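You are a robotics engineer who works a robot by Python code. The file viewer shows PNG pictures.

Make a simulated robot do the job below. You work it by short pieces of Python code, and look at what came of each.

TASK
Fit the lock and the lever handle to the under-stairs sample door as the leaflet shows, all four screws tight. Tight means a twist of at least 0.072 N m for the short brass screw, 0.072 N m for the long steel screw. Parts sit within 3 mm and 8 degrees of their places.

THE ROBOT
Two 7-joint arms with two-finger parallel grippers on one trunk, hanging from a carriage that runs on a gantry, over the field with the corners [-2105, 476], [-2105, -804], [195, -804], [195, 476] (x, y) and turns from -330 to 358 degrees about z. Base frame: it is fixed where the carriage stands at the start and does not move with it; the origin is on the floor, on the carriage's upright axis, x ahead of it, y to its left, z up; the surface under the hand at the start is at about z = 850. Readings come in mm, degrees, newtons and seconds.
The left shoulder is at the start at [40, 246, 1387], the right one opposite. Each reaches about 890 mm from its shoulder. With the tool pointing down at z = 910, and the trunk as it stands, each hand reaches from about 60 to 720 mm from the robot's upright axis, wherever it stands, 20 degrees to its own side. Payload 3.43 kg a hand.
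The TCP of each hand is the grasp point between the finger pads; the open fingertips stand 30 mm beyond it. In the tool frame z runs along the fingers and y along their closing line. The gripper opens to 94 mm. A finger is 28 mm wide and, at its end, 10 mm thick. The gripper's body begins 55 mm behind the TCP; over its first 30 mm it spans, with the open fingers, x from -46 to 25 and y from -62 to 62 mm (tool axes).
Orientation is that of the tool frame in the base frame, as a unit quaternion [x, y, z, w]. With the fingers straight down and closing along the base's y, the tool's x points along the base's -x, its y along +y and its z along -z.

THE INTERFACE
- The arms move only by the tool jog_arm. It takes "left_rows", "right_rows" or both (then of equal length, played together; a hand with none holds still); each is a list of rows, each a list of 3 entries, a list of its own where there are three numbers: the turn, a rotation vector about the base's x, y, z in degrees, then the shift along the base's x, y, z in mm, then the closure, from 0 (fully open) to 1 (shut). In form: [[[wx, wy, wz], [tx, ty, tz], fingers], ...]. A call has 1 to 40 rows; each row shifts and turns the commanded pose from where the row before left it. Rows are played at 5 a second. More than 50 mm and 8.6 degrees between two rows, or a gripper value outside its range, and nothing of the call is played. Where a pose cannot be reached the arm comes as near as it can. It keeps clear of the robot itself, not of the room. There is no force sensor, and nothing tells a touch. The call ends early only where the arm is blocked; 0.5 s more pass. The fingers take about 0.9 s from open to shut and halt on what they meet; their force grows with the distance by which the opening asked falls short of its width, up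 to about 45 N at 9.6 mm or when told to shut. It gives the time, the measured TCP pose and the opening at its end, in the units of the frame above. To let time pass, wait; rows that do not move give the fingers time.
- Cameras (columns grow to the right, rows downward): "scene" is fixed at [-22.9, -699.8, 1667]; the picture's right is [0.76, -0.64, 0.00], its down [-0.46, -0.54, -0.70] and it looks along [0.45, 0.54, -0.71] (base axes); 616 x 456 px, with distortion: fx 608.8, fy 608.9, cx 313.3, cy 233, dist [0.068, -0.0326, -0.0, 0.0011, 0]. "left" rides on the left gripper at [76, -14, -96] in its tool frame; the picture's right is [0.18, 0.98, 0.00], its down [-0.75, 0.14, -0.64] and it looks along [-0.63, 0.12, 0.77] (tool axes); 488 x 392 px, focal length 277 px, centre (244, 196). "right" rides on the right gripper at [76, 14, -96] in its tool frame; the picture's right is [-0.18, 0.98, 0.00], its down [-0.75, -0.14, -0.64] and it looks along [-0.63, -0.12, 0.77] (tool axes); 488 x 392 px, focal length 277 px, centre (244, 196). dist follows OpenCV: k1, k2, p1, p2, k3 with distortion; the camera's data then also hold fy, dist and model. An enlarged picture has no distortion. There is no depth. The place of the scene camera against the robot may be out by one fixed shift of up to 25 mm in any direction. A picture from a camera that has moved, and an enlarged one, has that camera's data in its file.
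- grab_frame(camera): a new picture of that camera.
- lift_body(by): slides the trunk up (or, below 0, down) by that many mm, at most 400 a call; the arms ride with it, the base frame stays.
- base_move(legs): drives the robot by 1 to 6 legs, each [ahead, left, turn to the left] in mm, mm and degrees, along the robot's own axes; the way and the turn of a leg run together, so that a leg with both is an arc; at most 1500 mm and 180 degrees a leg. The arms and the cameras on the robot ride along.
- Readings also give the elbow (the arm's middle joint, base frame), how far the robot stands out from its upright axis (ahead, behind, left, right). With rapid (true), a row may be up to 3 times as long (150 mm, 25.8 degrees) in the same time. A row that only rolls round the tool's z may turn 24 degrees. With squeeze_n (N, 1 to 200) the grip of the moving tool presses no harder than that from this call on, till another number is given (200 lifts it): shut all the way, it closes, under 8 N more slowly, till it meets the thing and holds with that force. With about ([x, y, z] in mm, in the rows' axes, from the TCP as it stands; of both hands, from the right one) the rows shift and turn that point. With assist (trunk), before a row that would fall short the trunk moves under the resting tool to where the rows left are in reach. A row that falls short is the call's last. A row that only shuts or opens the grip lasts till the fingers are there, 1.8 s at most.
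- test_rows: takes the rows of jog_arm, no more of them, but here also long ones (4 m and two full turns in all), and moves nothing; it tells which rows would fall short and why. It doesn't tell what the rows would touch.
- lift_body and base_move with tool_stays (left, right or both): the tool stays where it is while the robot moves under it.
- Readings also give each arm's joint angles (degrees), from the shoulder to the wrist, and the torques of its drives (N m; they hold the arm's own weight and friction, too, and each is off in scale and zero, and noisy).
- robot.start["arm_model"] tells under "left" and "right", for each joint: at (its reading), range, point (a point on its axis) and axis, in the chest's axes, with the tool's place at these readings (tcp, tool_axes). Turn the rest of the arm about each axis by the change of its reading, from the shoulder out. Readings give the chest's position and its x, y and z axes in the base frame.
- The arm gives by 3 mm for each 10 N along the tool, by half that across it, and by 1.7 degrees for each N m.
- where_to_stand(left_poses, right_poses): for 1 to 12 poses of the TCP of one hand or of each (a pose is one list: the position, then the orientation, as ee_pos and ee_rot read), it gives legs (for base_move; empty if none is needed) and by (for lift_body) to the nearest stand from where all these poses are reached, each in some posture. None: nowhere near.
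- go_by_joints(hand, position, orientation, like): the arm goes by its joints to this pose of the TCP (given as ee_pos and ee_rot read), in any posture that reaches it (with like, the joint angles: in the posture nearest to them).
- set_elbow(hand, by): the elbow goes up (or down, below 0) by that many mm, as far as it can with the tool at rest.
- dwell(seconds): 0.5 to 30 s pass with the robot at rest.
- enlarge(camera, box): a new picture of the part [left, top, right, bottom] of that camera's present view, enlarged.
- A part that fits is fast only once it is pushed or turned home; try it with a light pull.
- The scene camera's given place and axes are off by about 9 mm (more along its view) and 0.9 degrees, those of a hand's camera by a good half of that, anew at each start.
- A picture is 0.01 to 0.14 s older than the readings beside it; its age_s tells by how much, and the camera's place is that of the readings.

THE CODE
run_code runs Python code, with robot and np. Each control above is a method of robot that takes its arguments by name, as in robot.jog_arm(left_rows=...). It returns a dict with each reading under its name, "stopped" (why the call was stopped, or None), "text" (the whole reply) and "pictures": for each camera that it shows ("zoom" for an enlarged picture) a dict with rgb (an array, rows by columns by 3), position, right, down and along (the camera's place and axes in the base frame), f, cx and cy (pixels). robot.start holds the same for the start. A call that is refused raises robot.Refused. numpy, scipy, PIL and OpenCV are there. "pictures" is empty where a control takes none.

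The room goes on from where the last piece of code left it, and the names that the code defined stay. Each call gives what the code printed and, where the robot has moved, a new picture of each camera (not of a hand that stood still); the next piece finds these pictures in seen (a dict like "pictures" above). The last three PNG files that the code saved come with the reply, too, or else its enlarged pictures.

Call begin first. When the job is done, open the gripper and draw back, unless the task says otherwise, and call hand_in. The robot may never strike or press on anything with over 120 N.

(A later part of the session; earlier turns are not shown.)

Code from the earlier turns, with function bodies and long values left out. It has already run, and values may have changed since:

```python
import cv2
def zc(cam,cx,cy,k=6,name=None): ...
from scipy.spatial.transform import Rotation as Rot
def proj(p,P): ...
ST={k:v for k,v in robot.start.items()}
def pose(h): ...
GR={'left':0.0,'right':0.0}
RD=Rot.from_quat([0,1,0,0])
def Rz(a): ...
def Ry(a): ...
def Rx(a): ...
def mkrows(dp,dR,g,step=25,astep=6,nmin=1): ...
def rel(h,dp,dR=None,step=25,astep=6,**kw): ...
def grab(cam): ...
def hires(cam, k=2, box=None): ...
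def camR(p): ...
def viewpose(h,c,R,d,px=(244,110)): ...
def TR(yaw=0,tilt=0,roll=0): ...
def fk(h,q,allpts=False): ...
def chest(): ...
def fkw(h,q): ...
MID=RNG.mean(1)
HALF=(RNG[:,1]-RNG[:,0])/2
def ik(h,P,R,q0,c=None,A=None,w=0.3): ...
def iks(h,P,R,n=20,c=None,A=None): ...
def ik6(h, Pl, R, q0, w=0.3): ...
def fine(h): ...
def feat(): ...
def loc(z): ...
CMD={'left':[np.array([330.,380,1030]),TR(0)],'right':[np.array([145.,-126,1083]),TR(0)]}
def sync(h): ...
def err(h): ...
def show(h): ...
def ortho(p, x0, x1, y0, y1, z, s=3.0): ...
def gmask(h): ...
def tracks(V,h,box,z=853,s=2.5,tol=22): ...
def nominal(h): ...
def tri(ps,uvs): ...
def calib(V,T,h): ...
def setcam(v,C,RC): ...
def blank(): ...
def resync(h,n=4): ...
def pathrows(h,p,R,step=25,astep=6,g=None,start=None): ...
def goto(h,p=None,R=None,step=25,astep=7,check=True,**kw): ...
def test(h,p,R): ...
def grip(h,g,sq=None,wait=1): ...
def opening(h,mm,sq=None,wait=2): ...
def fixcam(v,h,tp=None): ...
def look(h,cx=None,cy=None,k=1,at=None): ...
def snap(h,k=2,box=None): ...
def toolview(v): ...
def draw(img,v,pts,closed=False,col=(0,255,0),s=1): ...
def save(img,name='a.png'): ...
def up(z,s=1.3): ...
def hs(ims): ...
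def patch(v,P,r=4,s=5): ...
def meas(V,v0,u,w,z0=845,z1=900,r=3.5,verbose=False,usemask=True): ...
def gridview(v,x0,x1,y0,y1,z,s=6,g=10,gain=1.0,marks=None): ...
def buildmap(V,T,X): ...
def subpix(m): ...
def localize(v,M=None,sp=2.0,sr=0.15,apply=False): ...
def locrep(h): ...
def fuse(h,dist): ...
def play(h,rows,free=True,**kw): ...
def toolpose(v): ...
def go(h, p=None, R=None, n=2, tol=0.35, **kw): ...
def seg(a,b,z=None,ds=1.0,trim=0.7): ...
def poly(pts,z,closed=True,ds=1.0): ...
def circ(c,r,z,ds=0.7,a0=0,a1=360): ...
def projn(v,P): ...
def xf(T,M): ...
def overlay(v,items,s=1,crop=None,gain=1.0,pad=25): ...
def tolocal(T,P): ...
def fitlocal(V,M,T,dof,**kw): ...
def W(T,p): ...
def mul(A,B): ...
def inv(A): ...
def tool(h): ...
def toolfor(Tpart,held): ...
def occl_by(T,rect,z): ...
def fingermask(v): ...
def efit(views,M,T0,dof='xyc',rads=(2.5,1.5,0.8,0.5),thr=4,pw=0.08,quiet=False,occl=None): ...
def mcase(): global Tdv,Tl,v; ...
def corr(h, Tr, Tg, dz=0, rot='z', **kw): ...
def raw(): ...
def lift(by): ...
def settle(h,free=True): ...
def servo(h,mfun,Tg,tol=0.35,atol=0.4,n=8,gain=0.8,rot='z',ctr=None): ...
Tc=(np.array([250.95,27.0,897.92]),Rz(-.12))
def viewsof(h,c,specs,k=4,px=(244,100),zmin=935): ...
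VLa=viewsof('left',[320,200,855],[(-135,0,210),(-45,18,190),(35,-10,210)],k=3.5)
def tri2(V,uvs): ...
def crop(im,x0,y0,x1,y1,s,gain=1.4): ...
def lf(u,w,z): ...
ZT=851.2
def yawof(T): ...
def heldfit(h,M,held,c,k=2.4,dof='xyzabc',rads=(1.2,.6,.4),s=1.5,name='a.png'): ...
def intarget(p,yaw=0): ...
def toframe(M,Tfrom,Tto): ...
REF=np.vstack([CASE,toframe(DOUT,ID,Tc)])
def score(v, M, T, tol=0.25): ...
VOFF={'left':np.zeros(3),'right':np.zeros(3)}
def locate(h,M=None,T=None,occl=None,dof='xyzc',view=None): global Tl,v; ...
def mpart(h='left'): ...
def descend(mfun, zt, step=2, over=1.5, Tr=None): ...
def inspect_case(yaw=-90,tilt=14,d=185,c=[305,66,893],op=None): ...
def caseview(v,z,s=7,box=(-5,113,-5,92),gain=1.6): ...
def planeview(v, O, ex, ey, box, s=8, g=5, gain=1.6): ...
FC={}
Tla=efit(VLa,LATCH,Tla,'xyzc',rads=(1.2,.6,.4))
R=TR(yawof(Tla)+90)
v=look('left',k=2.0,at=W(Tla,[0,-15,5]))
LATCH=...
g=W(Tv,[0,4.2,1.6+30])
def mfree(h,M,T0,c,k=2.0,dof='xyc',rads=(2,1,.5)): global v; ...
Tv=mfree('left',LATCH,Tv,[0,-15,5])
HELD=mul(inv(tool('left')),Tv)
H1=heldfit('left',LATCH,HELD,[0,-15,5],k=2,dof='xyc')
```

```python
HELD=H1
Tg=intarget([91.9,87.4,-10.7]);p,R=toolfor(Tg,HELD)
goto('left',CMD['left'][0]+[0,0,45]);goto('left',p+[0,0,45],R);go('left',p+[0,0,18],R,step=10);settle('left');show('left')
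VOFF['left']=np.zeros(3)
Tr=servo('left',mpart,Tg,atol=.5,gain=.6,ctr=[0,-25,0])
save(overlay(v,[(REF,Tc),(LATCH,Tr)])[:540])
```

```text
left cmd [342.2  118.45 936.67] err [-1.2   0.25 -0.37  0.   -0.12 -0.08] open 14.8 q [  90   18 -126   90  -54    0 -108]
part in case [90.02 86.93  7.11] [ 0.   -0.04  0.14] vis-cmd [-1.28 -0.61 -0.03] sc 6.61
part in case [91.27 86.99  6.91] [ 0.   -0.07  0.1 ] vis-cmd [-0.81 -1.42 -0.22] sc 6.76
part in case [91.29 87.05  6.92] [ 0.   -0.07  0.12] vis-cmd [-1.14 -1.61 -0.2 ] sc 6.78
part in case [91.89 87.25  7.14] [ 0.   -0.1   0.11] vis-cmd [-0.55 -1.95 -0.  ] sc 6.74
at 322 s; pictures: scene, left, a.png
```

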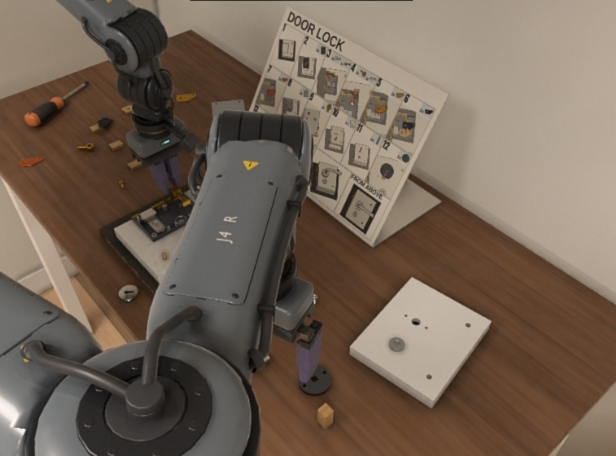

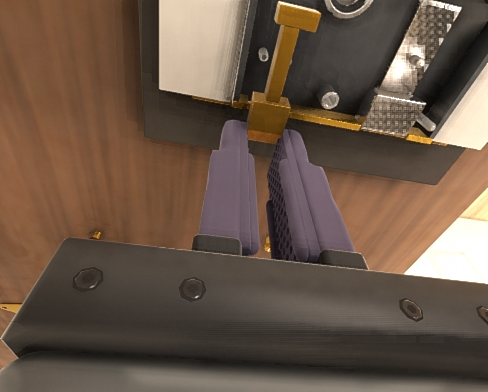

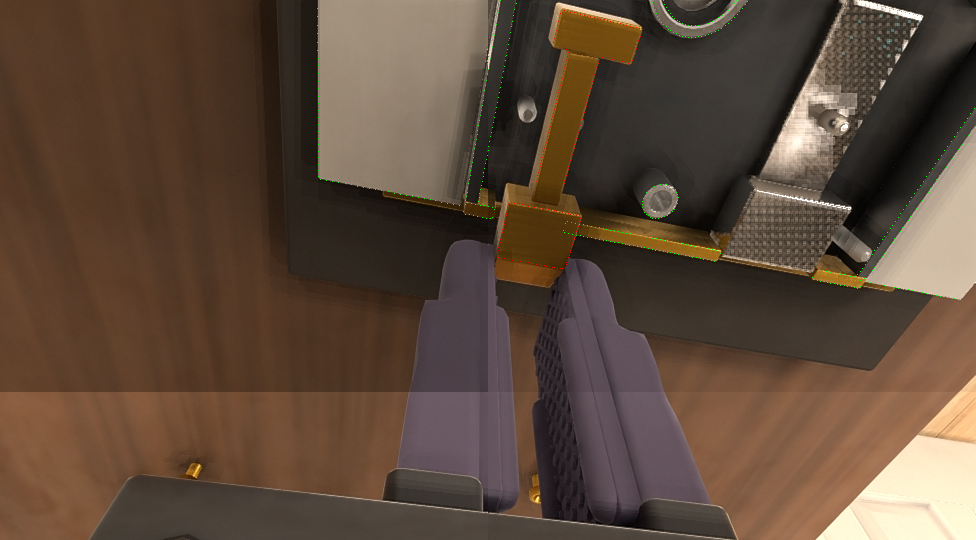

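```python
lift(-5.5);Tr=servo('left',mpart,Tg,atol=.6,gain=.6,tol=.45,ctr=[0,-25,0])
Tr=descend(mpart,Tg[0][2],Tr=Tr)
T2=efit(v,LATCH,Tr,'xyc',rads=(1,.5));L=mul(inv(Tc),T2);print(L[0],yawof(L))
save(overlay(v,[(REF,Tc),(LATCH,Tr)])[:540])
```

```text
part in case [92.09 87.25  2.25] [ 0.   -0.1   0.12] vis-cmd [-0.36 -1.95  0.6 ] sc 6.70
part in case [92.13 87.08 -2.41] [ 0.   -0.1   0.07] vis-cmd [-0.31 -2.12 -0.06] sc 6.88
part in case [92.31 87.23 -5.73] [ 0.   -0.1   0.08] vis-cmd [-0.13 -1.97  0.62] sc 6.93
part in case [92.19 87.23 -8.39] [ 0.   -0.1   0.08] vis-cmd [-0.25 -1.96 -0.04] sc 6.74
part in case [ 92.11  87.05 -10.38] [ 0.   -0.1   0.07] vis-cmd [-0.33 -2.14 -0.03] sc 6.91
part in case [ 92.14  87.2  -10.37] [ 0.   -0.1   0.09] vis-cmd [-0.3  -2.    0.98] sc 6.85
part in case [ 92.31  87.25 -11.28] [ 0.   -0.1   0.08] vis-cmd [-0.13 -1.94  1.07] sc 6.88
part in case [ 92.39  87.2  -11.26] [ 0.   -0.1  -0.02] vis-cmd [-0.04 -1.99  2.09] sc 6.97
stopped, lag 1.7 above target -0.56
  fit [343.36 114.25 886.66] rot [ 0.   -0.1  -0.15] n 201 / 223 in0.2: 0.83
[ 92.23  87.45 -11.26] -0.03129292969969631
at 327 s; pictures: scene, right, left, a.png
```

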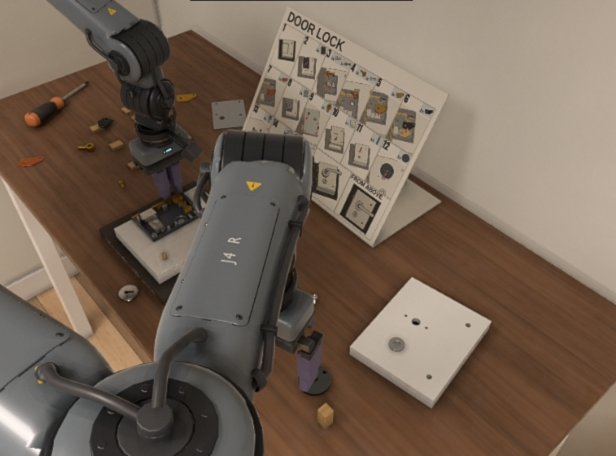

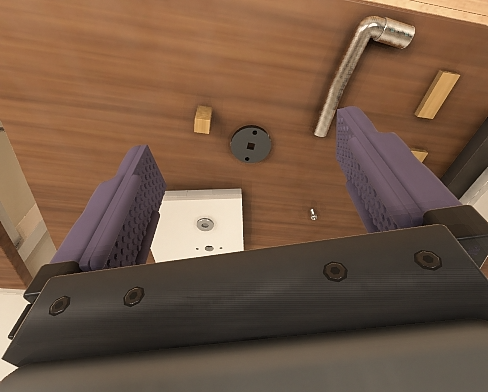

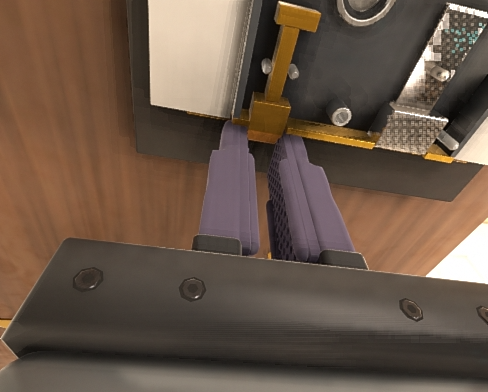

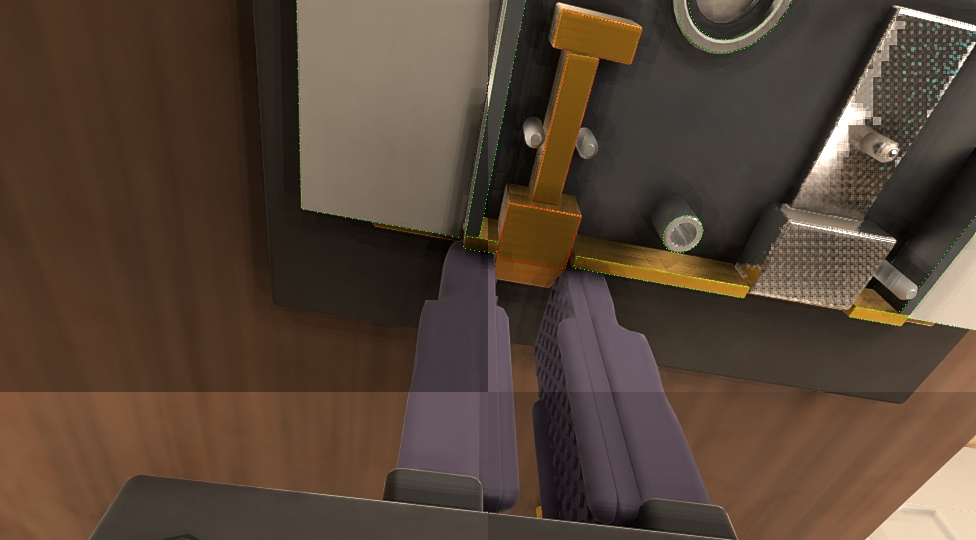

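```python
lift(1.5);opening('left',26);locate('left');T2=efit(v,LATCH,Tr,'xyc',rads=(1.5,.8,.4));L=mul(inv(Tc),T2);print(L[0],yawof(L))
lift(15);rel('left',[0,0,30]);opening('left',80)
goto('left',[320,250,1000],TR(-200))
VF=viewsof('left',[300,408,855],[(-200,0,210),(-110,12,205),(-20,-5,215)],k=5)
save(hs([v['rgb'] for v in VF]),'a.png')
VS=viewsof('left',[431,329,855],[(-20,5,210),(-90,10,205),(-10,-15,220)],k=6)
save(hs([v['rgb'] for v in VS]),'b.png')
```

```text
fit [343.36 114.22 886.66] rot [ 0.   -0.1  -0.15] n 218 / 223 in0.2: 0.81
[ 92.23  87.42 -11.26] -0.02602696236022717
at 353 s; pictures: scene, right, left, a.png, b.png
```

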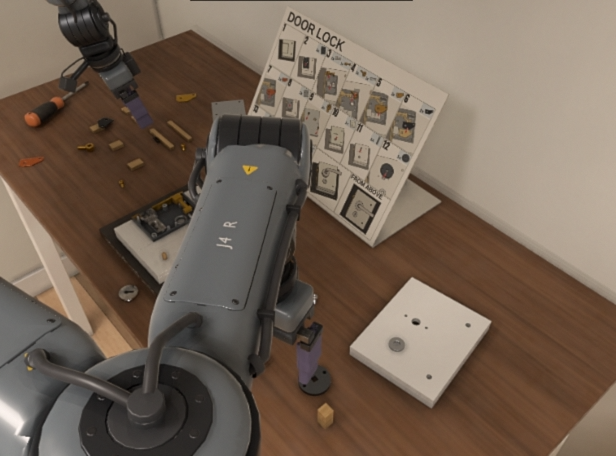

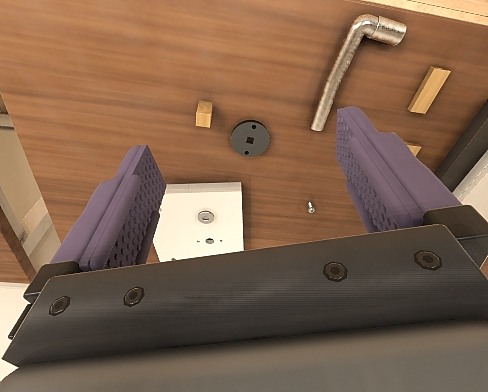

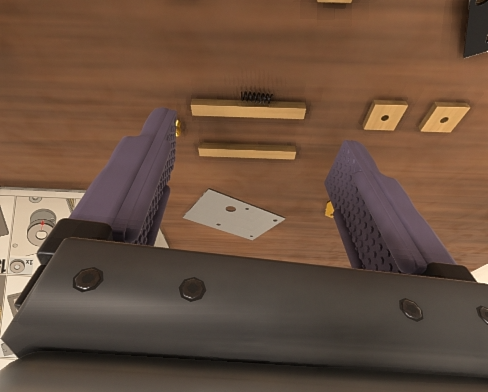

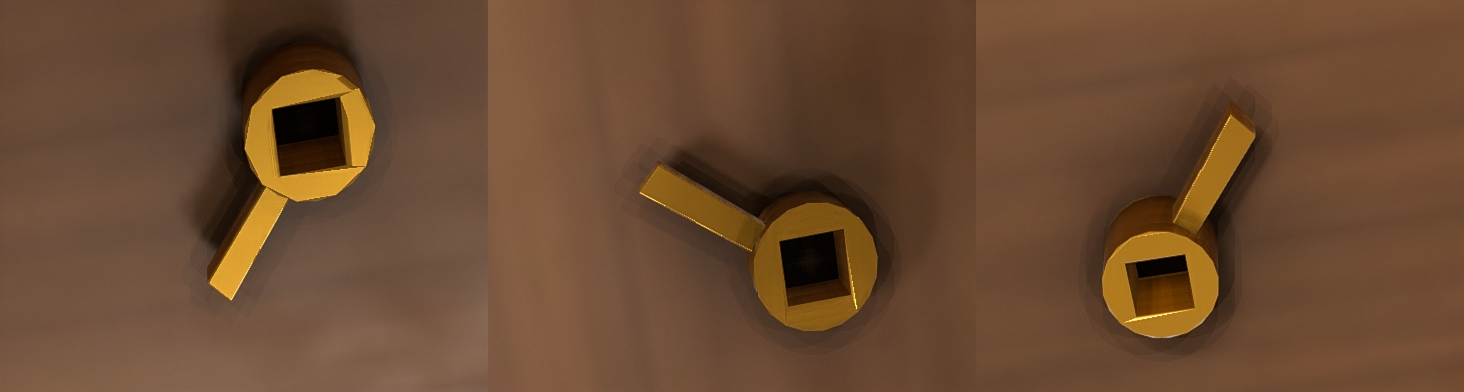

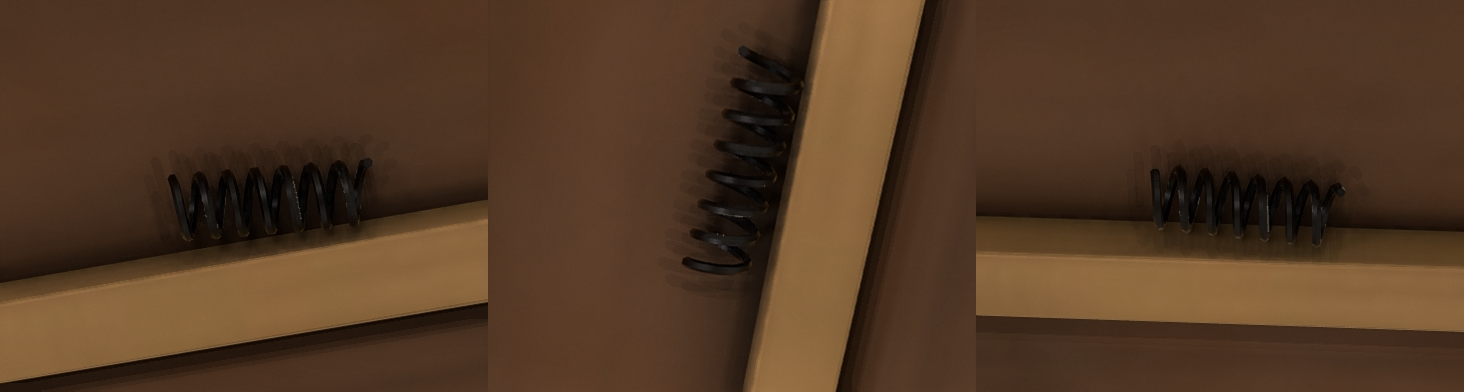

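```python
a,b,c=VF
o=np.array([0,488,976])
def T3(V,uvs): return tri2(V,[(u-488*i,w) for i,(u,w) in enumerate(uvs)])
for n,uv in {'tipA':[(210,283),(659,166),(1253,136)],'tipB':[(232,300),(640,192),(1232,113)],'sq1':[(278,175),(780,240),(1187,254)],'sq2':[(347,165),(787,306),(1125,263)],'sq3':[(340,97),(854,298),(1132,317)],'sq4':[(272,108),(845,229),(1195,309)]}.items(): print(n,T3(VF,uv))
print('spring ends',T3(VS,[(178,205),(716,266),(1157,198)]),T3(VS,[(366,192),(768,66),(1330,213)]))
save(hs([gridview(VF[1],270,320,385,435,861.5,10,5,1.2),gridview(VS[1],420,450,305,355,855.2,10,5,1.8),gridview(VS[0],420,450,305,355,855.2,10,5,1.8)]))
```

```text
tipA [290.41 414.15 859.58   0.4 ]
tipB [287.19 411.52 859.07   0.62]
sq1 [304.81 402.69 861.96   0.55]
sq2 [304.64 393.71 862.04   0.36]
sq3 [313.55 393.36 862.09   0.84]
sq4 [313.57 402.48 862.05   0.54]
spring ends [430.48 321.31 856.55   0.1 ] [432.38 342.99 856.17   0.62]
at 353 s; pictures: a.png
```

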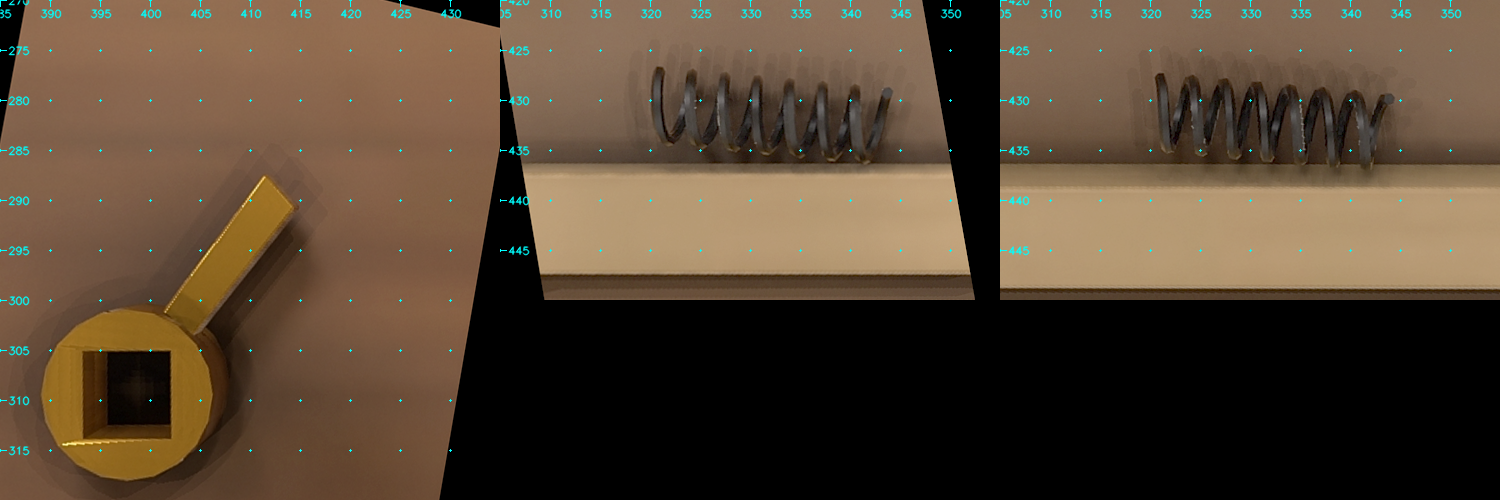

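```python
t=np.array([np.cos(np.radians(55)),np.sin(np.radians(55))]);n=np.array([-t[1],t[0]])
FOL=np.vstack([circ((0,0),8.45,10.6,.5),poly([(-4.45,-4.45),(4.45,-4.45),(4.45,4.45),(-4.45,4.45)],10.6,ds=.4),poly([t*11+n*2,t*25.3+n*2,t*25.3-n*2,t*11-n*2],8.1,False,.5)])
Tf=(np.array([309.3,397.8,ZT]),Rz(88.8))
for vv in VF: T=efit(vv,FOL,Tf,'xyzc',rads=(1.2,.6,.3))
save(overlay(VF[2],[(FOL,T)],1.5),'b.png')
def grasp_pose(T,pl,yaw_l):
    return W(T,pl),TR(yawof(T)+yaw_l)
e65=np.array([np.cos(np.radians(65)),np.sin(np.radians(65)),0])
pl=e65*6+[0,0,10.6-3.3+30]
g,R=grasp_pose(Tf,pl,65)
goto('left',[330,380,970],TR(-120));opening('left',24);goto('left',g+[0,0,45],R);go('left',g+[0,0,10],R);settle('left')
Tv=mfree('left',FOL,Tf,[0,0,10],k=4);print(tolocal(Tv,CMD['left'][0]),pl,yawof(Tv))
Tz=efit(v,FOL,Tv,'xyzc',rads=(.5,.3));save(overlay(v,[(FOL,Tv)],1.5),'a.png')
```

```text
fit [308.44 398.43 850.14] rot [ 0.    0.   89.33] n 244 / 247 in0.2: 0.91
  fit [309.42 397.86 851.75] rot [ 0.    0.   89.25] n 244 / 247 in0.2: 0.96
  fit [308.81 398.04 851.5 ] rot [ 0.    0.   89.61] n 238 / 247 in0.2: 0.94
[ 2.87  4.5  47.67] [ 2.54  5.44 37.3 ] 89.60658737293498
  fit [308.15 397.93 850.83] rot [ 0.    0.   89.59] n 238 / 247 in0.2: 0.97
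at 365 s; pictures: scene, left, b.png, a.png
```

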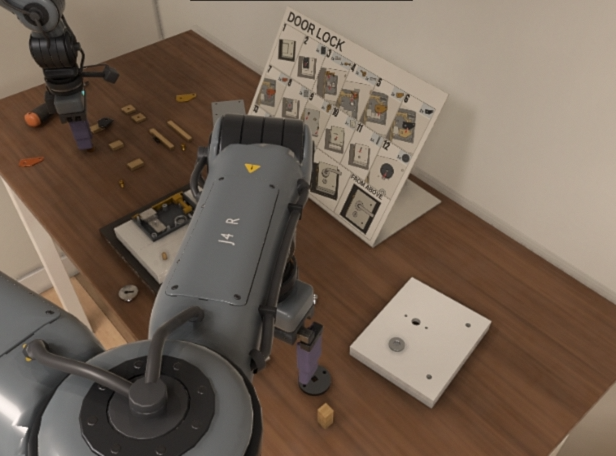

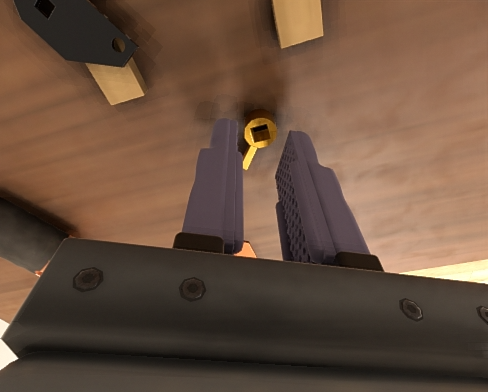

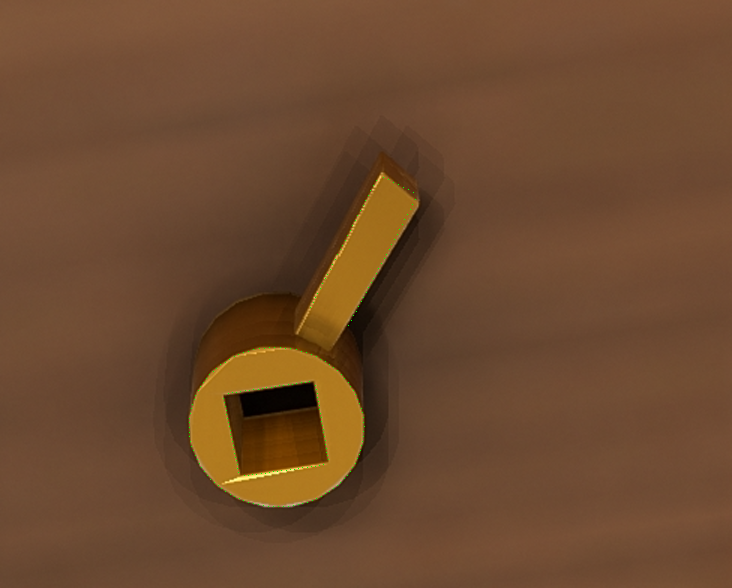

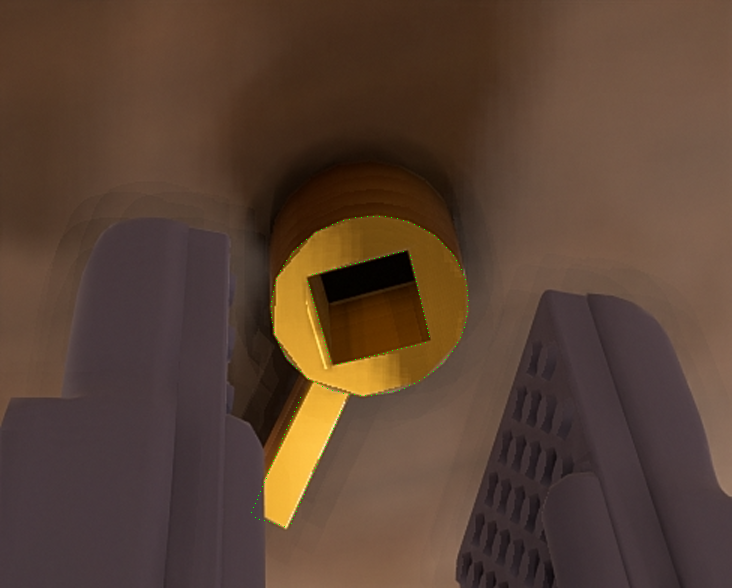

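```python
g,R=grasp_pose(Tv,pl,65);go('left',g+[0,0,6],R);settle('left');lift(g[2]-CMD['left'][0][2]);settle('left');show('left')
Tv=mfree('left',FOL,Tv,[0,0,10],k=4);print(tolocal(Tv,CMD['left'][0]),pl,yawof(Tv));Tz=efit(v,FOL,Tv,'xyzc',rads=(.5,.3))
print(grip('left',1,sq=25,wait=3))
Tv=mfree('left',FOL,Tv,[0,0,10],k=4);HELD=mul(inv(tool('left')),Tv);print(HELD[0],(RD*HELD[1]).as_euler('xyz',degrees=True))
lift(12);rel('left',[0,0,25],step=10);settle('left')
H1=heldfit('left',FOL,HELD,[0,0,10],k=4,dof='xyzc');H2=heldfit('left',FOL,HELD,[0,0,10],k=4,dof='xyzabc',name='b.png')
```

```text
left cmd [302.95 400.82 888.19] err [-0.35  0.38 -0.69  0.01  0.05 -0.02] open 24.0 q [  81   56 -121   90  -52   -5  -82]
[ 2.78  5.83 36.99] [ 2.54  5.44 37.3 ] 89.37868290026535
  fit [308.67 397.98 851.05] rot [ 0.    0.   89.37] n 234 / 247 in0.2: 0.96
16.1
[ 6.43 -0.2  36.98] [ -0.06   0.01 -64.57]
held [ 6.21 -0.13 37.46] [ -0.06   0.01 -64.49] open 16.1
held [ 7.04 -0.5  36.23] [ -1.27  -0.25 -64.2 ] open 16.1
at 370 s; pictures: scene, right, left, a.png, b.png
```

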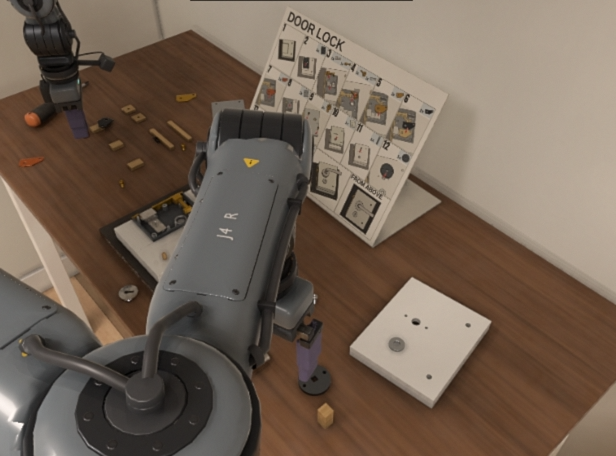

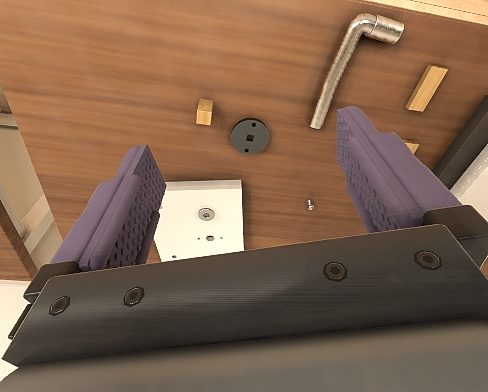

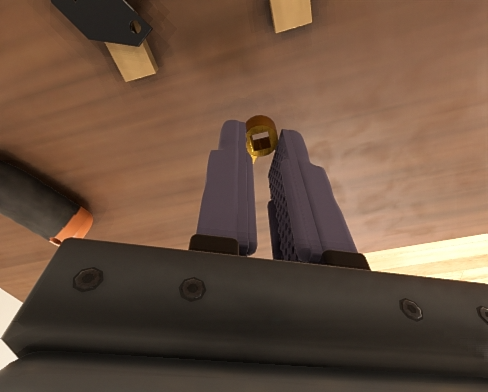

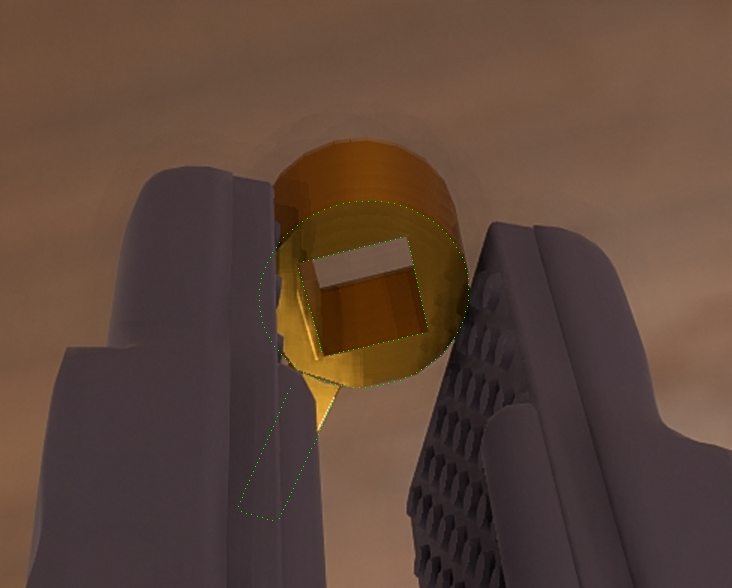

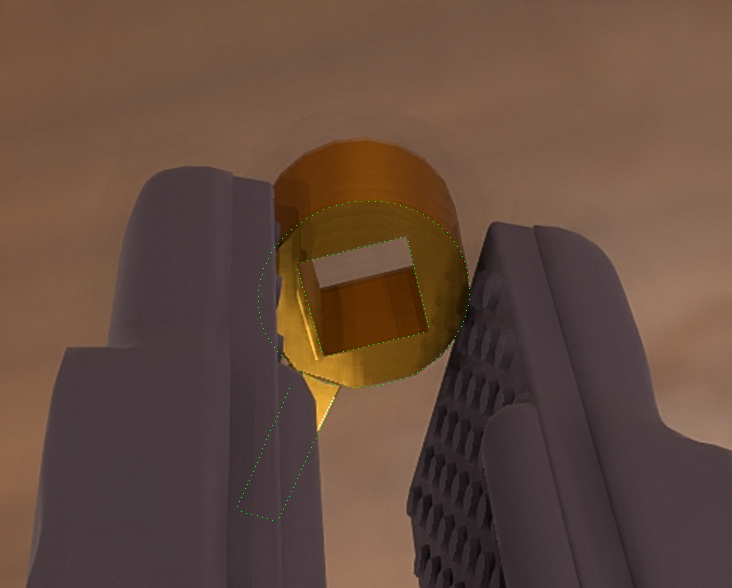

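```python
HELD=(np.array([6.35,-0.17,37.2]),H1[1])
Tg=intarget([67.7,20.5,-11]);p,R=toolfor(Tg,HELD)
goto('left',CMD['left'][0]+[0,0,45]);goto('left',p+[0,0,45],R);go('left',p+[0,0,17],R,step=10);settle('left');show('left')
VOFF['left']=np.zeros(3)
Tr=servo('left',mpart,Tg,atol=.8,gain=.6,tol=.4)
save(overlay(v,[(REF,Tc),(FOL,Tr)])[:540])
```

```text
left cmd [321.8   53.69 941.12] err [ 0.8   0.91 -0.02 -0.07 -0.11 -0.26] open 0.0 q [  87   11 -121   88  -58   -2 -129]
part in case [68.41 19.65  6.35] [-0.03 -0.04 -0.23] vis-cmd [ 0.19 -1.42  0.35] sc 5.90
part in case [67.64 20.38  6.31] [-0.04 -0.06 -0.17] vis-cmd [-0.11 -1.26 -0.26] sc 5.93
at 378 s; pictures: scene, left, a.png
```

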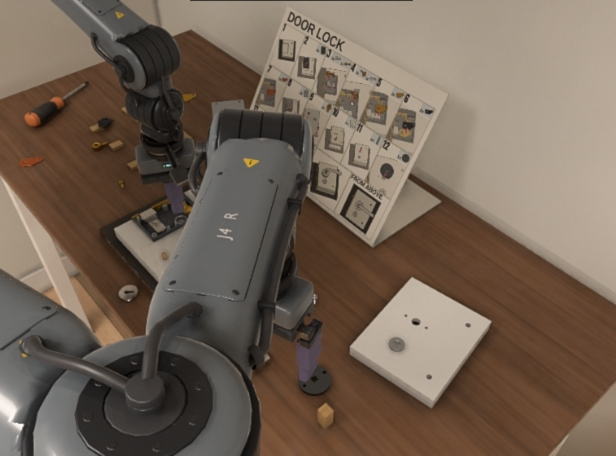

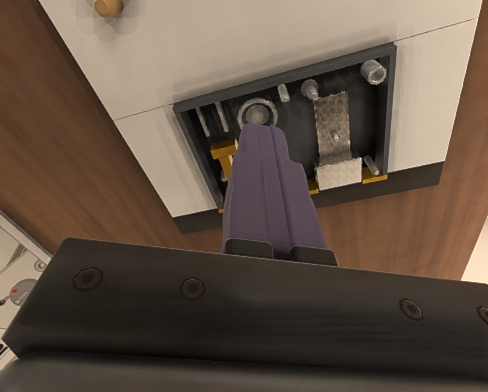

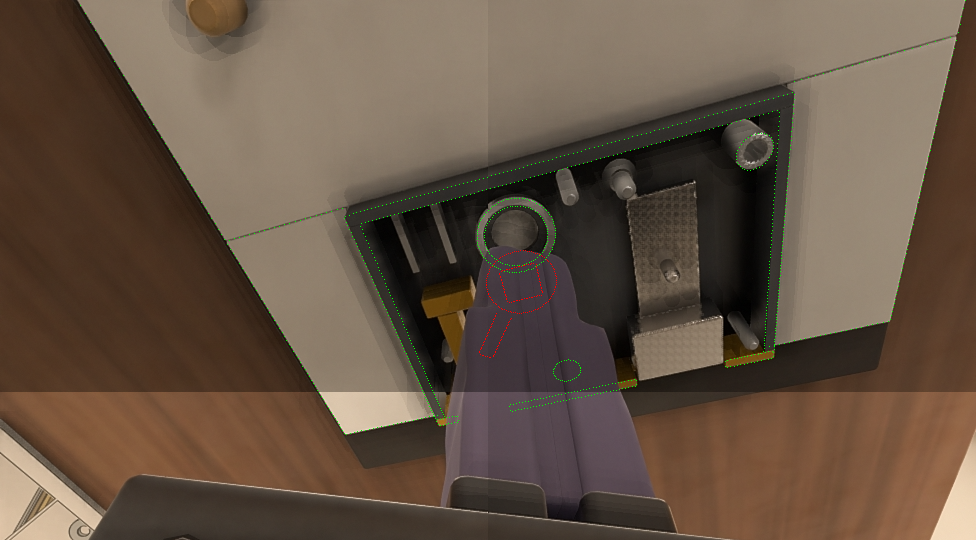

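```python
rel('left',[0,0,40]);opening('left',70)
goto('left',[320,300,990],TR(-200))
VF=viewsof('left',[320,400,855],[(-200,5,215)],k=2.5)
save(VF[0]['rgb'],'a.png');save(zc('scene',105,150,6)['rgb'],'b.png')
```

```text
at 385 s; pictures: scene, left, a.png, b.png
```

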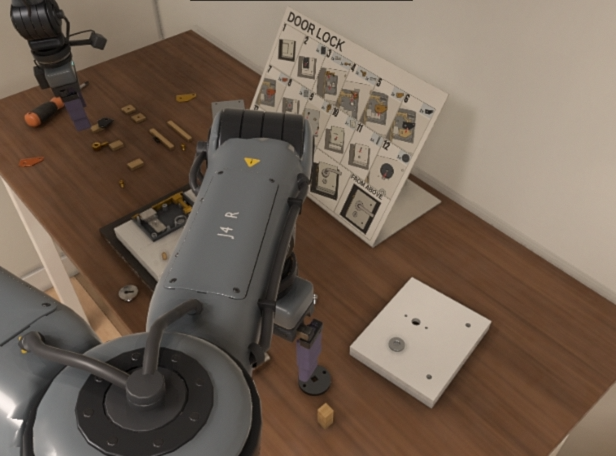

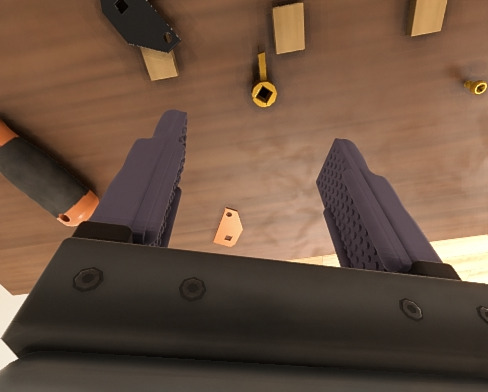

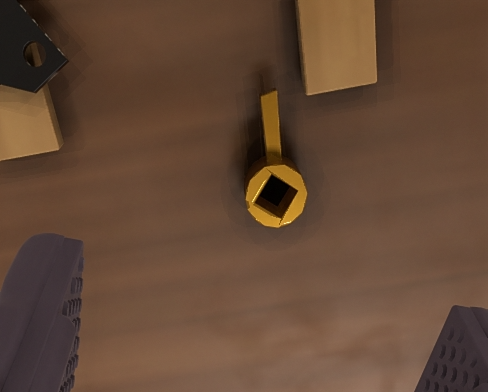

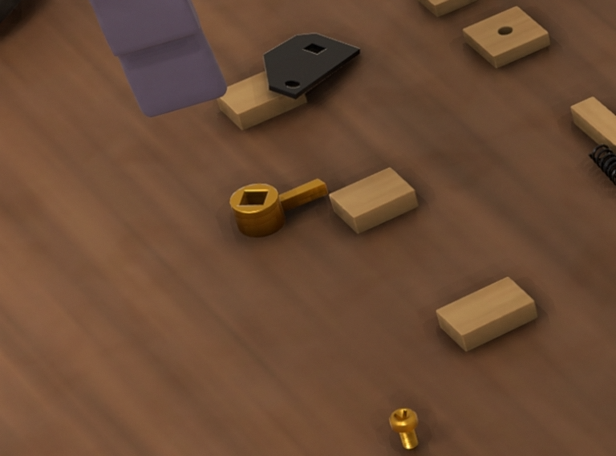

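```python
VF=viewsof('left',[325,395,855],[(-200,5,210),(-110,-5,210)],k=5)
save(hs([VF[0]['rgb'],VF[1]['rgb'],gridview(VF[0],305,355,375,415,861.8,8,5,1.2)]),'a.png')
```

```text
at 390 s; pictures: scene, left, a.png
```

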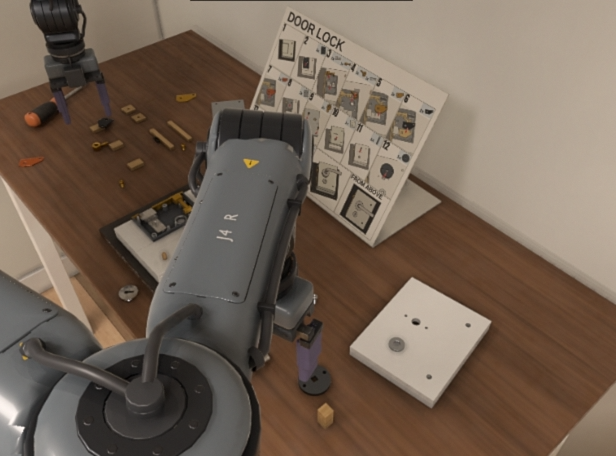

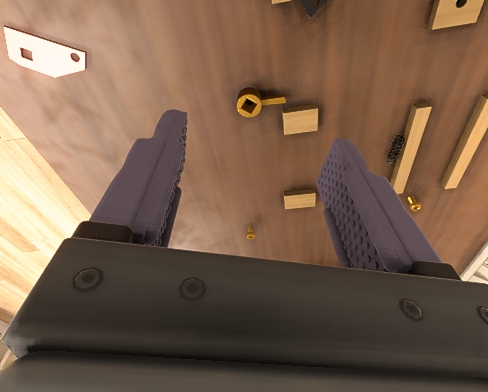

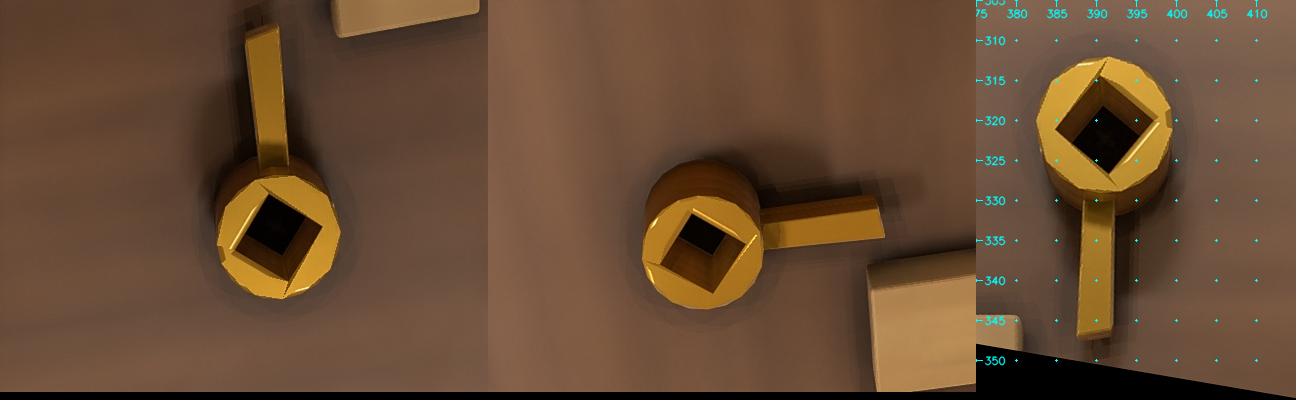

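```python
def frame(x,z):
    z=np.array(z,float);z/=np.linalg.norm(z);x=np.array(x,float);x=x-z*(x@z);x/=np.linalg.norm(x);return Rot.from_matrix(np.array([x,np.cross(z,x),z]).T)
def margin(h,P,R,q0=None):
    q0=np.array(ST[h+'_joint angles']) if q0 is None else q0
    best=None
    for q7 in (-120,0,120):
        q,e=ik(h,P,R,np.append(q0[:6],q7));m=(HALF-np.abs(q-MID)).min()
        if e<1 and (best is None or m>best[0]): best=(m,q)
    return best
for Hc in [[300,0,1080],[330,60,1120]]:
  for ax in [(0,-1,0),(0,-.87,-.5),(0,-.87,.5)]:
    for xx in [(0,0,1),(-1,0,0),(1,0,0),(0,0,-1)]:
        RL=frame(xx,ax);zl=RL.apply([0,0,1]);xl=RL.apply([1,0,0]);RR=frame(-xl,-zl)
        a=margin('left',np.array(Hc)-zl*30,RL);b=margin('right',np.array(Hc)+zl*30+xl*30,RR)
        print(Hc,ax,xx,None if a is None else (round(a[0]),a[1].round(0)),None if b is None else (round(b[0]),b[1].round(0)))
```

```text
[300, 0, 1080] (0, -1, 0) (0, 0, 1) (43, array([  52.,   49.,  -90.,  100.,    0.,   39., -129.])) (41, array([ 31.,  45., -54., 103., -30.,  35.,  40.]))
[300, 0, 1080] (0, -1, 0) (-1, 0, 0) (40, array([ 23.,  38., -43.,  97., -44.,  33., 119.])) (40, array([ 26.,  46., -55., 104., -29.,  34., -55.]))
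[300, 0, 1080] (0, -1, 0) (1, 0, 0) (46, array([ 31.,  44., -57.,  98., -29.,  37., -54.])) (39, array([ 28.,  36., -45.,  91., -45.,  36., 119.]))
[300, 0, 1080] (0, -1, 0) (0, 0, -1) (46, array([ 30.,  44., -56.,  98., -30.,  37.,  36.])) (42, array([  51.,   47.,  -94.,   95.,    3.,   41., -130.]))
[300, 0, 1080] (0, -0.87, -0.5) (0, 0, 1) (33, array([  62.,   49.,  -82.,  111.,  -33.,   13., -125.])) (51, array([ 20.,  32., -48.,  84., -28.,  64.,  29.]))
[300, 0, 1080] (0, -0.87, -0.5) (-1, 0, 0) (34, array([ 44.,  45., -58., 110., -50.,   9., 138.])) (50, array([ 18.,  32., -52.,  84., -24.,  65., -63.]))
[300, 0, 1080] (0, -0.87, -0.5) (1, 0, 0) (34, array([ 53.,  48., -71., 110., -41.,  11., -38.])) (41, array([ 26.,  24., -47.,  69., -43.,  68., 106.]))
[300, 0, 1080] (0, -0.87, -0.5) (0, 0, -1) (34, array([ 53.,  48., -71., 110., -41.,  11.,  51.])) (44, array([  34.,   28.,  -86.,   70.,   40.,   68., -109.]))
[300, 0, 1080] (0, -0.87, 0.5) (0, 0, 1) (46, array([  35.,   33.,  -86.,   77.,   38.,   66., -110.])) (31, array([ 57.,  47., -71., 113., -41.,  10.,  56.]))
[300, 0, 1080] (0, -0.87, 0.5) (-1, 0, 0) (41, array([ 21.,  26., -44.,  76., -43.,  65., 106.])) (28, array([ 49.,  50., -68., 116., -41.,   8., -38.]))
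[300, 0, 1080] (0, -0.87, 0.5) (1, 0, 0) (48, array([ 23.,  30., -53.,  79., -24.,  67., -62.])) (33, array([ 48.,  43., -59., 104., -51.,  12., 136.]))
[300, 0, 1080] (0, -0.87, 0.5) (0, 0, -1) (48, array([ 22.,  29., -52.,  78., -28.,  67.,  26.])) (35, array([  60.,   51.,  -84.,  109.,  -31.,   15., -129.]))
[330, 60, 1120] (0, -1, 0) (0, 0, 1) (45, array([  55.,   55.,  -87.,   99.,   -3.,   46., -124.])) (44, array([ 38.,  37., -57., 100., -30.,  28.,  45.]))
[330, 60, 1120] (0, -1, 0) (-1, 0, 0) (38, array([ 27.,  44., -40.,  96., -46.,  40., 124.])) (42, array([ 33.,  38., -56., 102., -29.,  27., -49.]))
[330, 60, 1120] (0, -1, 0) (1, 0, 0) (46, array([ 35.,  51., -56.,  98., -30.,  44., -48.])) (38, array([ 34.,  28., -45.,  88., -46.,  29., 122.]))
[330, 60, 1120] (0, -1, 0) (0, 0, -1) (46, array([ 35.,  50., -55.,  98., -30.,  44.,  41.])) (47, array([  55.,   39.,  -91.,   94.,    1.,   35., -125.]))
[330, 60, 1120] (0, -0.87, -0.5) (0, 0, 1) (35, array([  68.,   56.,  -82.,  109.,  -36.,   23., -124.])) (49, array([ 26.,  26., -51.,  84., -21.,  57.,  36.]))
[330, 60, 1120] (0, -0.87, -0.5) (-1, 0, 0) (32, array([ 52.,  52., -60., 108., -51.,  20., 140.])) (49, array([ 24.,  26., -55.,  85., -18.,  58., -56.]))
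[330, 60, 1120] (0, -0.87, -0.5) (1, 0, 0) (35, array([ 62.,  55., -73., 109., -42.,  22., -37.])) (40, array([ 29.,  17., -44.,  68., -42.,  60., 109.]))
[330, 60, 1120] (0, -0.87, -0.5) (0, 0, -1) (35, array([ 62.,  55., -73., 109., -42.,  22.,  53.])) (46, array([  40.,   23.,  -87.,   70.,   36.,   61., -110.]))
[330, 60, 1120] (0, -0.87, 0.5) (0, 0, 1) (47, array([  37.,   40.,  -80.,   80.,   37.,   68., -103.])) (37, array([ 66.,  37., -75., 107., -41.,   9.,  63.]))
[330, 60, 1120] (0, -0.87, 0.5) (-1, 0, 0) (39, array([ 22.,  32., -38.,  78., -45.,  67., 111.])) (32, array([ 59.,  41., -73., 112., -41.,   6., -30.]))
[330, 60, 1120] (0, -0.87, 0.5) (1, 0, 0) (46, array([ 24.,  35., -47.,  81., -27.,  69., -56.])) (31, array([ 55.,  33., -61.,  98., -53.,   9., 141.]))
[330, 60, 1120] (0, -0.87, 0.5) (0, 0, -1) (46, array([ 23.,  35., -46.,  81., -29.,  69.,  32.])) (39, array([  67.,   41.,  -85.,  105.,  -33.,   13., -122.]))
at 390 s; pictures: none, as the robot has not moved
```

```python
t2=t*[1,-1];n2=np.array([-t2[1],t2[0]])
FOLF=np.vstack([circ((0,0),8.45,10.6,.5),poly([(-4.45,-4.45),(4.45,-4.45),(4.45,4.45),(-4.45,4.45)],10.6,ds=.4),poly([t2*12+n2*2,t2*25.3+n2*2,t2*25.3-n2*2,t2*12-n2*2],6.6,False,.5)])
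Tf=efit(VF[0],FOLF,(np.array([320.5,391,ZT]),Rz(52)),'xyc',rads=(1.2,.6,.3))
pl=np.append(-t2*7.5,1.3+30);opening('left',26)
g,R=grasp_pose(Tf,pl,-55-180);goto('left',g+[0,0,45],R);go('left',g+[0,0,14],R);settle('left')
Tv=mfree('left',FOLF,Tf,[0,0,10],k=4);print(tolocal(Tv,CMD['left'][0]),pl,yawof(Tv))
g,R=grasp_pose(Tv,pl,-55-180);go('left',g+[0,0,12],R);settle('left');lift(g[2]-CMD['left'][0][2]);settle('left');show('left')
print(grip('left',1,sq=20,wait=3))
Tv=mfree('left',FOLF,Tv,[0,0,10],k=4);HELD=mul(inv(tool('left')),Tv);print(HELD[0],(RD*HELD[1]).as_euler('xyz',degrees=True))
lift(12);settle('left');H1=heldfit('left',FOLF,HELD,[0,0,10],k=4,dof='xyzc')
for i in range(3): rel('left',[0,0,0]);rel('left',[0,0,1]);rel('left',[0,0,-1])
H2=heldfit('left',FOLF,HELD,[0,0,10],k=4,dof='xyzc',name='b.png')
```

```text
fit [320.6  391.04 851.2 ] rot [ 0.    0.   51.04] n 236 / 243 in0.2: 0.86
[-5.02  5.31 45.38] [-4.3   6.14 31.3 ] 51.290627373235715
left cmd [312.55 392.5  882.43] err [-0.15 -0.4  -0.13  0.01 -0.22  0.11] open 26.2 q [  78   55 -118   88  -52   -6  -61]
15.9
[ 8.76 -0.08 31.58] [   0.07    0.1  -126.39]
held [ 8.52 -0.   32.15] [   0.07    0.1  -126.53] open 15.9
held [ 8.47  0.01 32.25] [   0.07    0.1  -126.48] open 15.9
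at 407 s; pictures: scene, left, a.png, b.png
```

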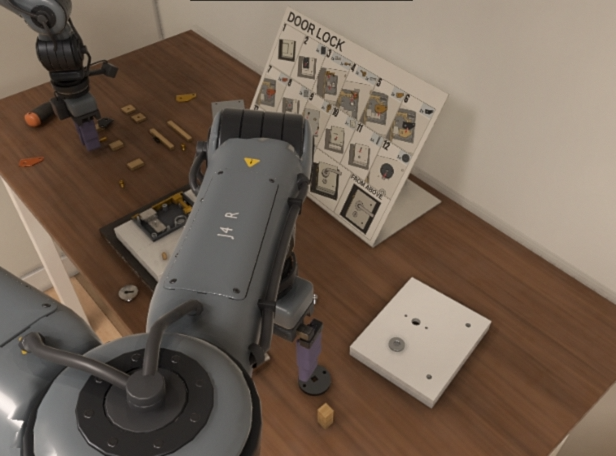

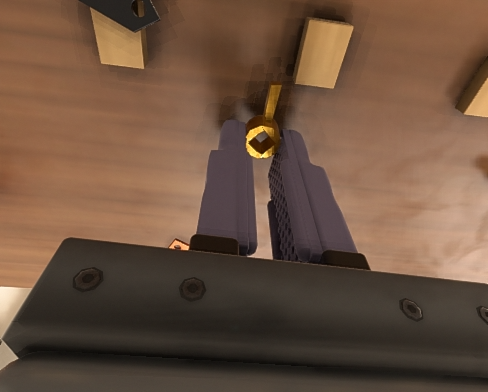

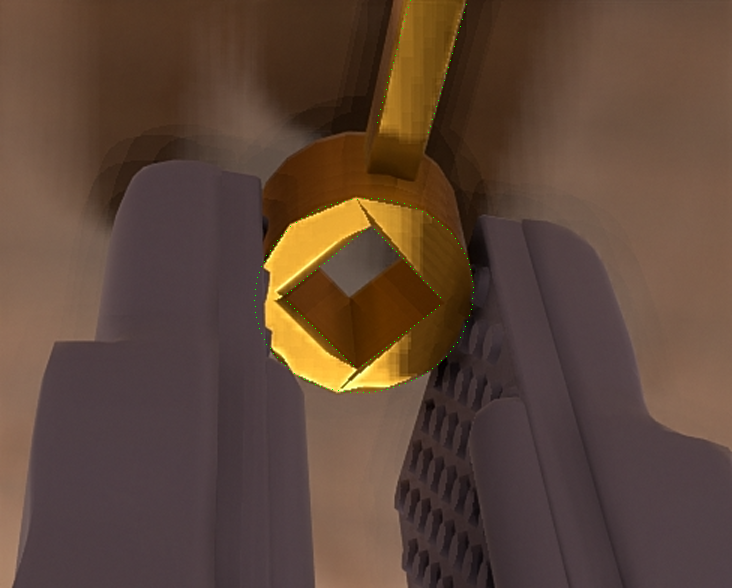

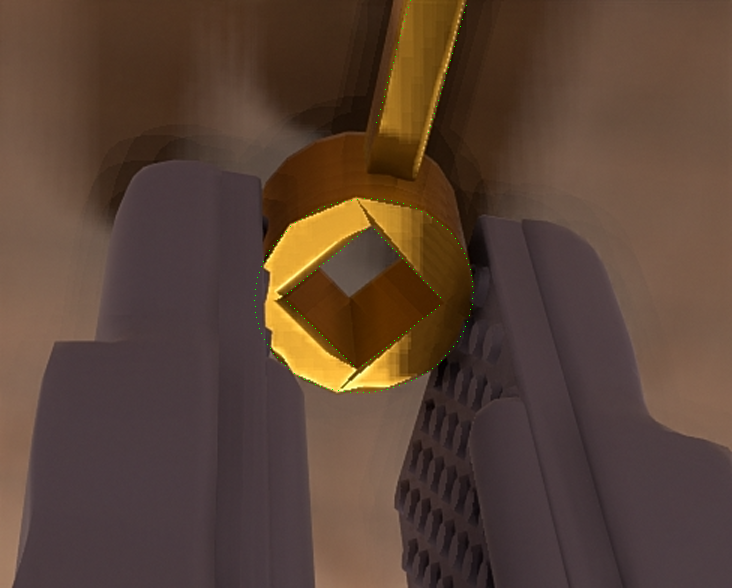

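```python
HOLD={'left':None,'right':None}
_play=play
def play(h,rows,**kw):
    r=_play(h,rows,**kw)
    for k in HOLD:
        if HOLD[k] is not None and GR[k]>0.999 and abs(ST[k+'_opening']-HOLD[k])>1.5:
            o=HOLD[k];HOLD[k]=None;raise RuntimeError('opening of %s changed from %.1f to %.1f'%(k,o,ST[k+'_opening']))
    return r
def close(h,sq=25):
    HOLD[h]=None;o=grip(h,1,sq=sq,wait=3);HOLD[h]=o;print('closed',h,o);return o
def release(h,mm):
    HOLD[h]=None;return opening(h,mm)
HOLD['left']=15.9;HELD=(np.array([8.6,0,32.0]),H1[1])
goto('left',CMD['left'][0]+[0,0,100],step=12)
RL=frame([1,0,0],[0,-1,0]);pL=np.array([290,170,1040.])
go('left',pL,RL,step=15,astep=5);show('left')
H2=heldfit('left',FOLF,HELD,[0,0,10],k=3,dof='xyzc',name='b.png')
opening('right',16)
RR=frame([-1,0,0],[0,1,0]);Tp=mul(tool('left'),HELD);print(Tp[0])
goto('right',[300,-200,1060],TR(0,0,30))
go('right',[Tp[0][0]+24,Tp[0][1]-90,1040],RR);show('right')
```

```text
left cmd [ 289.96  169.96 1040.38] err [-0.06 -0.06  0.62  0.12  0.06  0.06] open 15.9 q [ 48  60 -92  92   1  58 -42]
held [ 8.4  -0.02 32.28] [   0.69    0.56 -126.53] open 15.9
[ 298.57  137.97 1040.35]
right cmd [ 322.57   47.97 1040.  ] err [-0.57  0.83  0.   -0.   -0.    0.  ] open 16.1 q [ 46  34 -85  86  -5  38 136]
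at 423 s; pictures: scene, right, left, b.png
```

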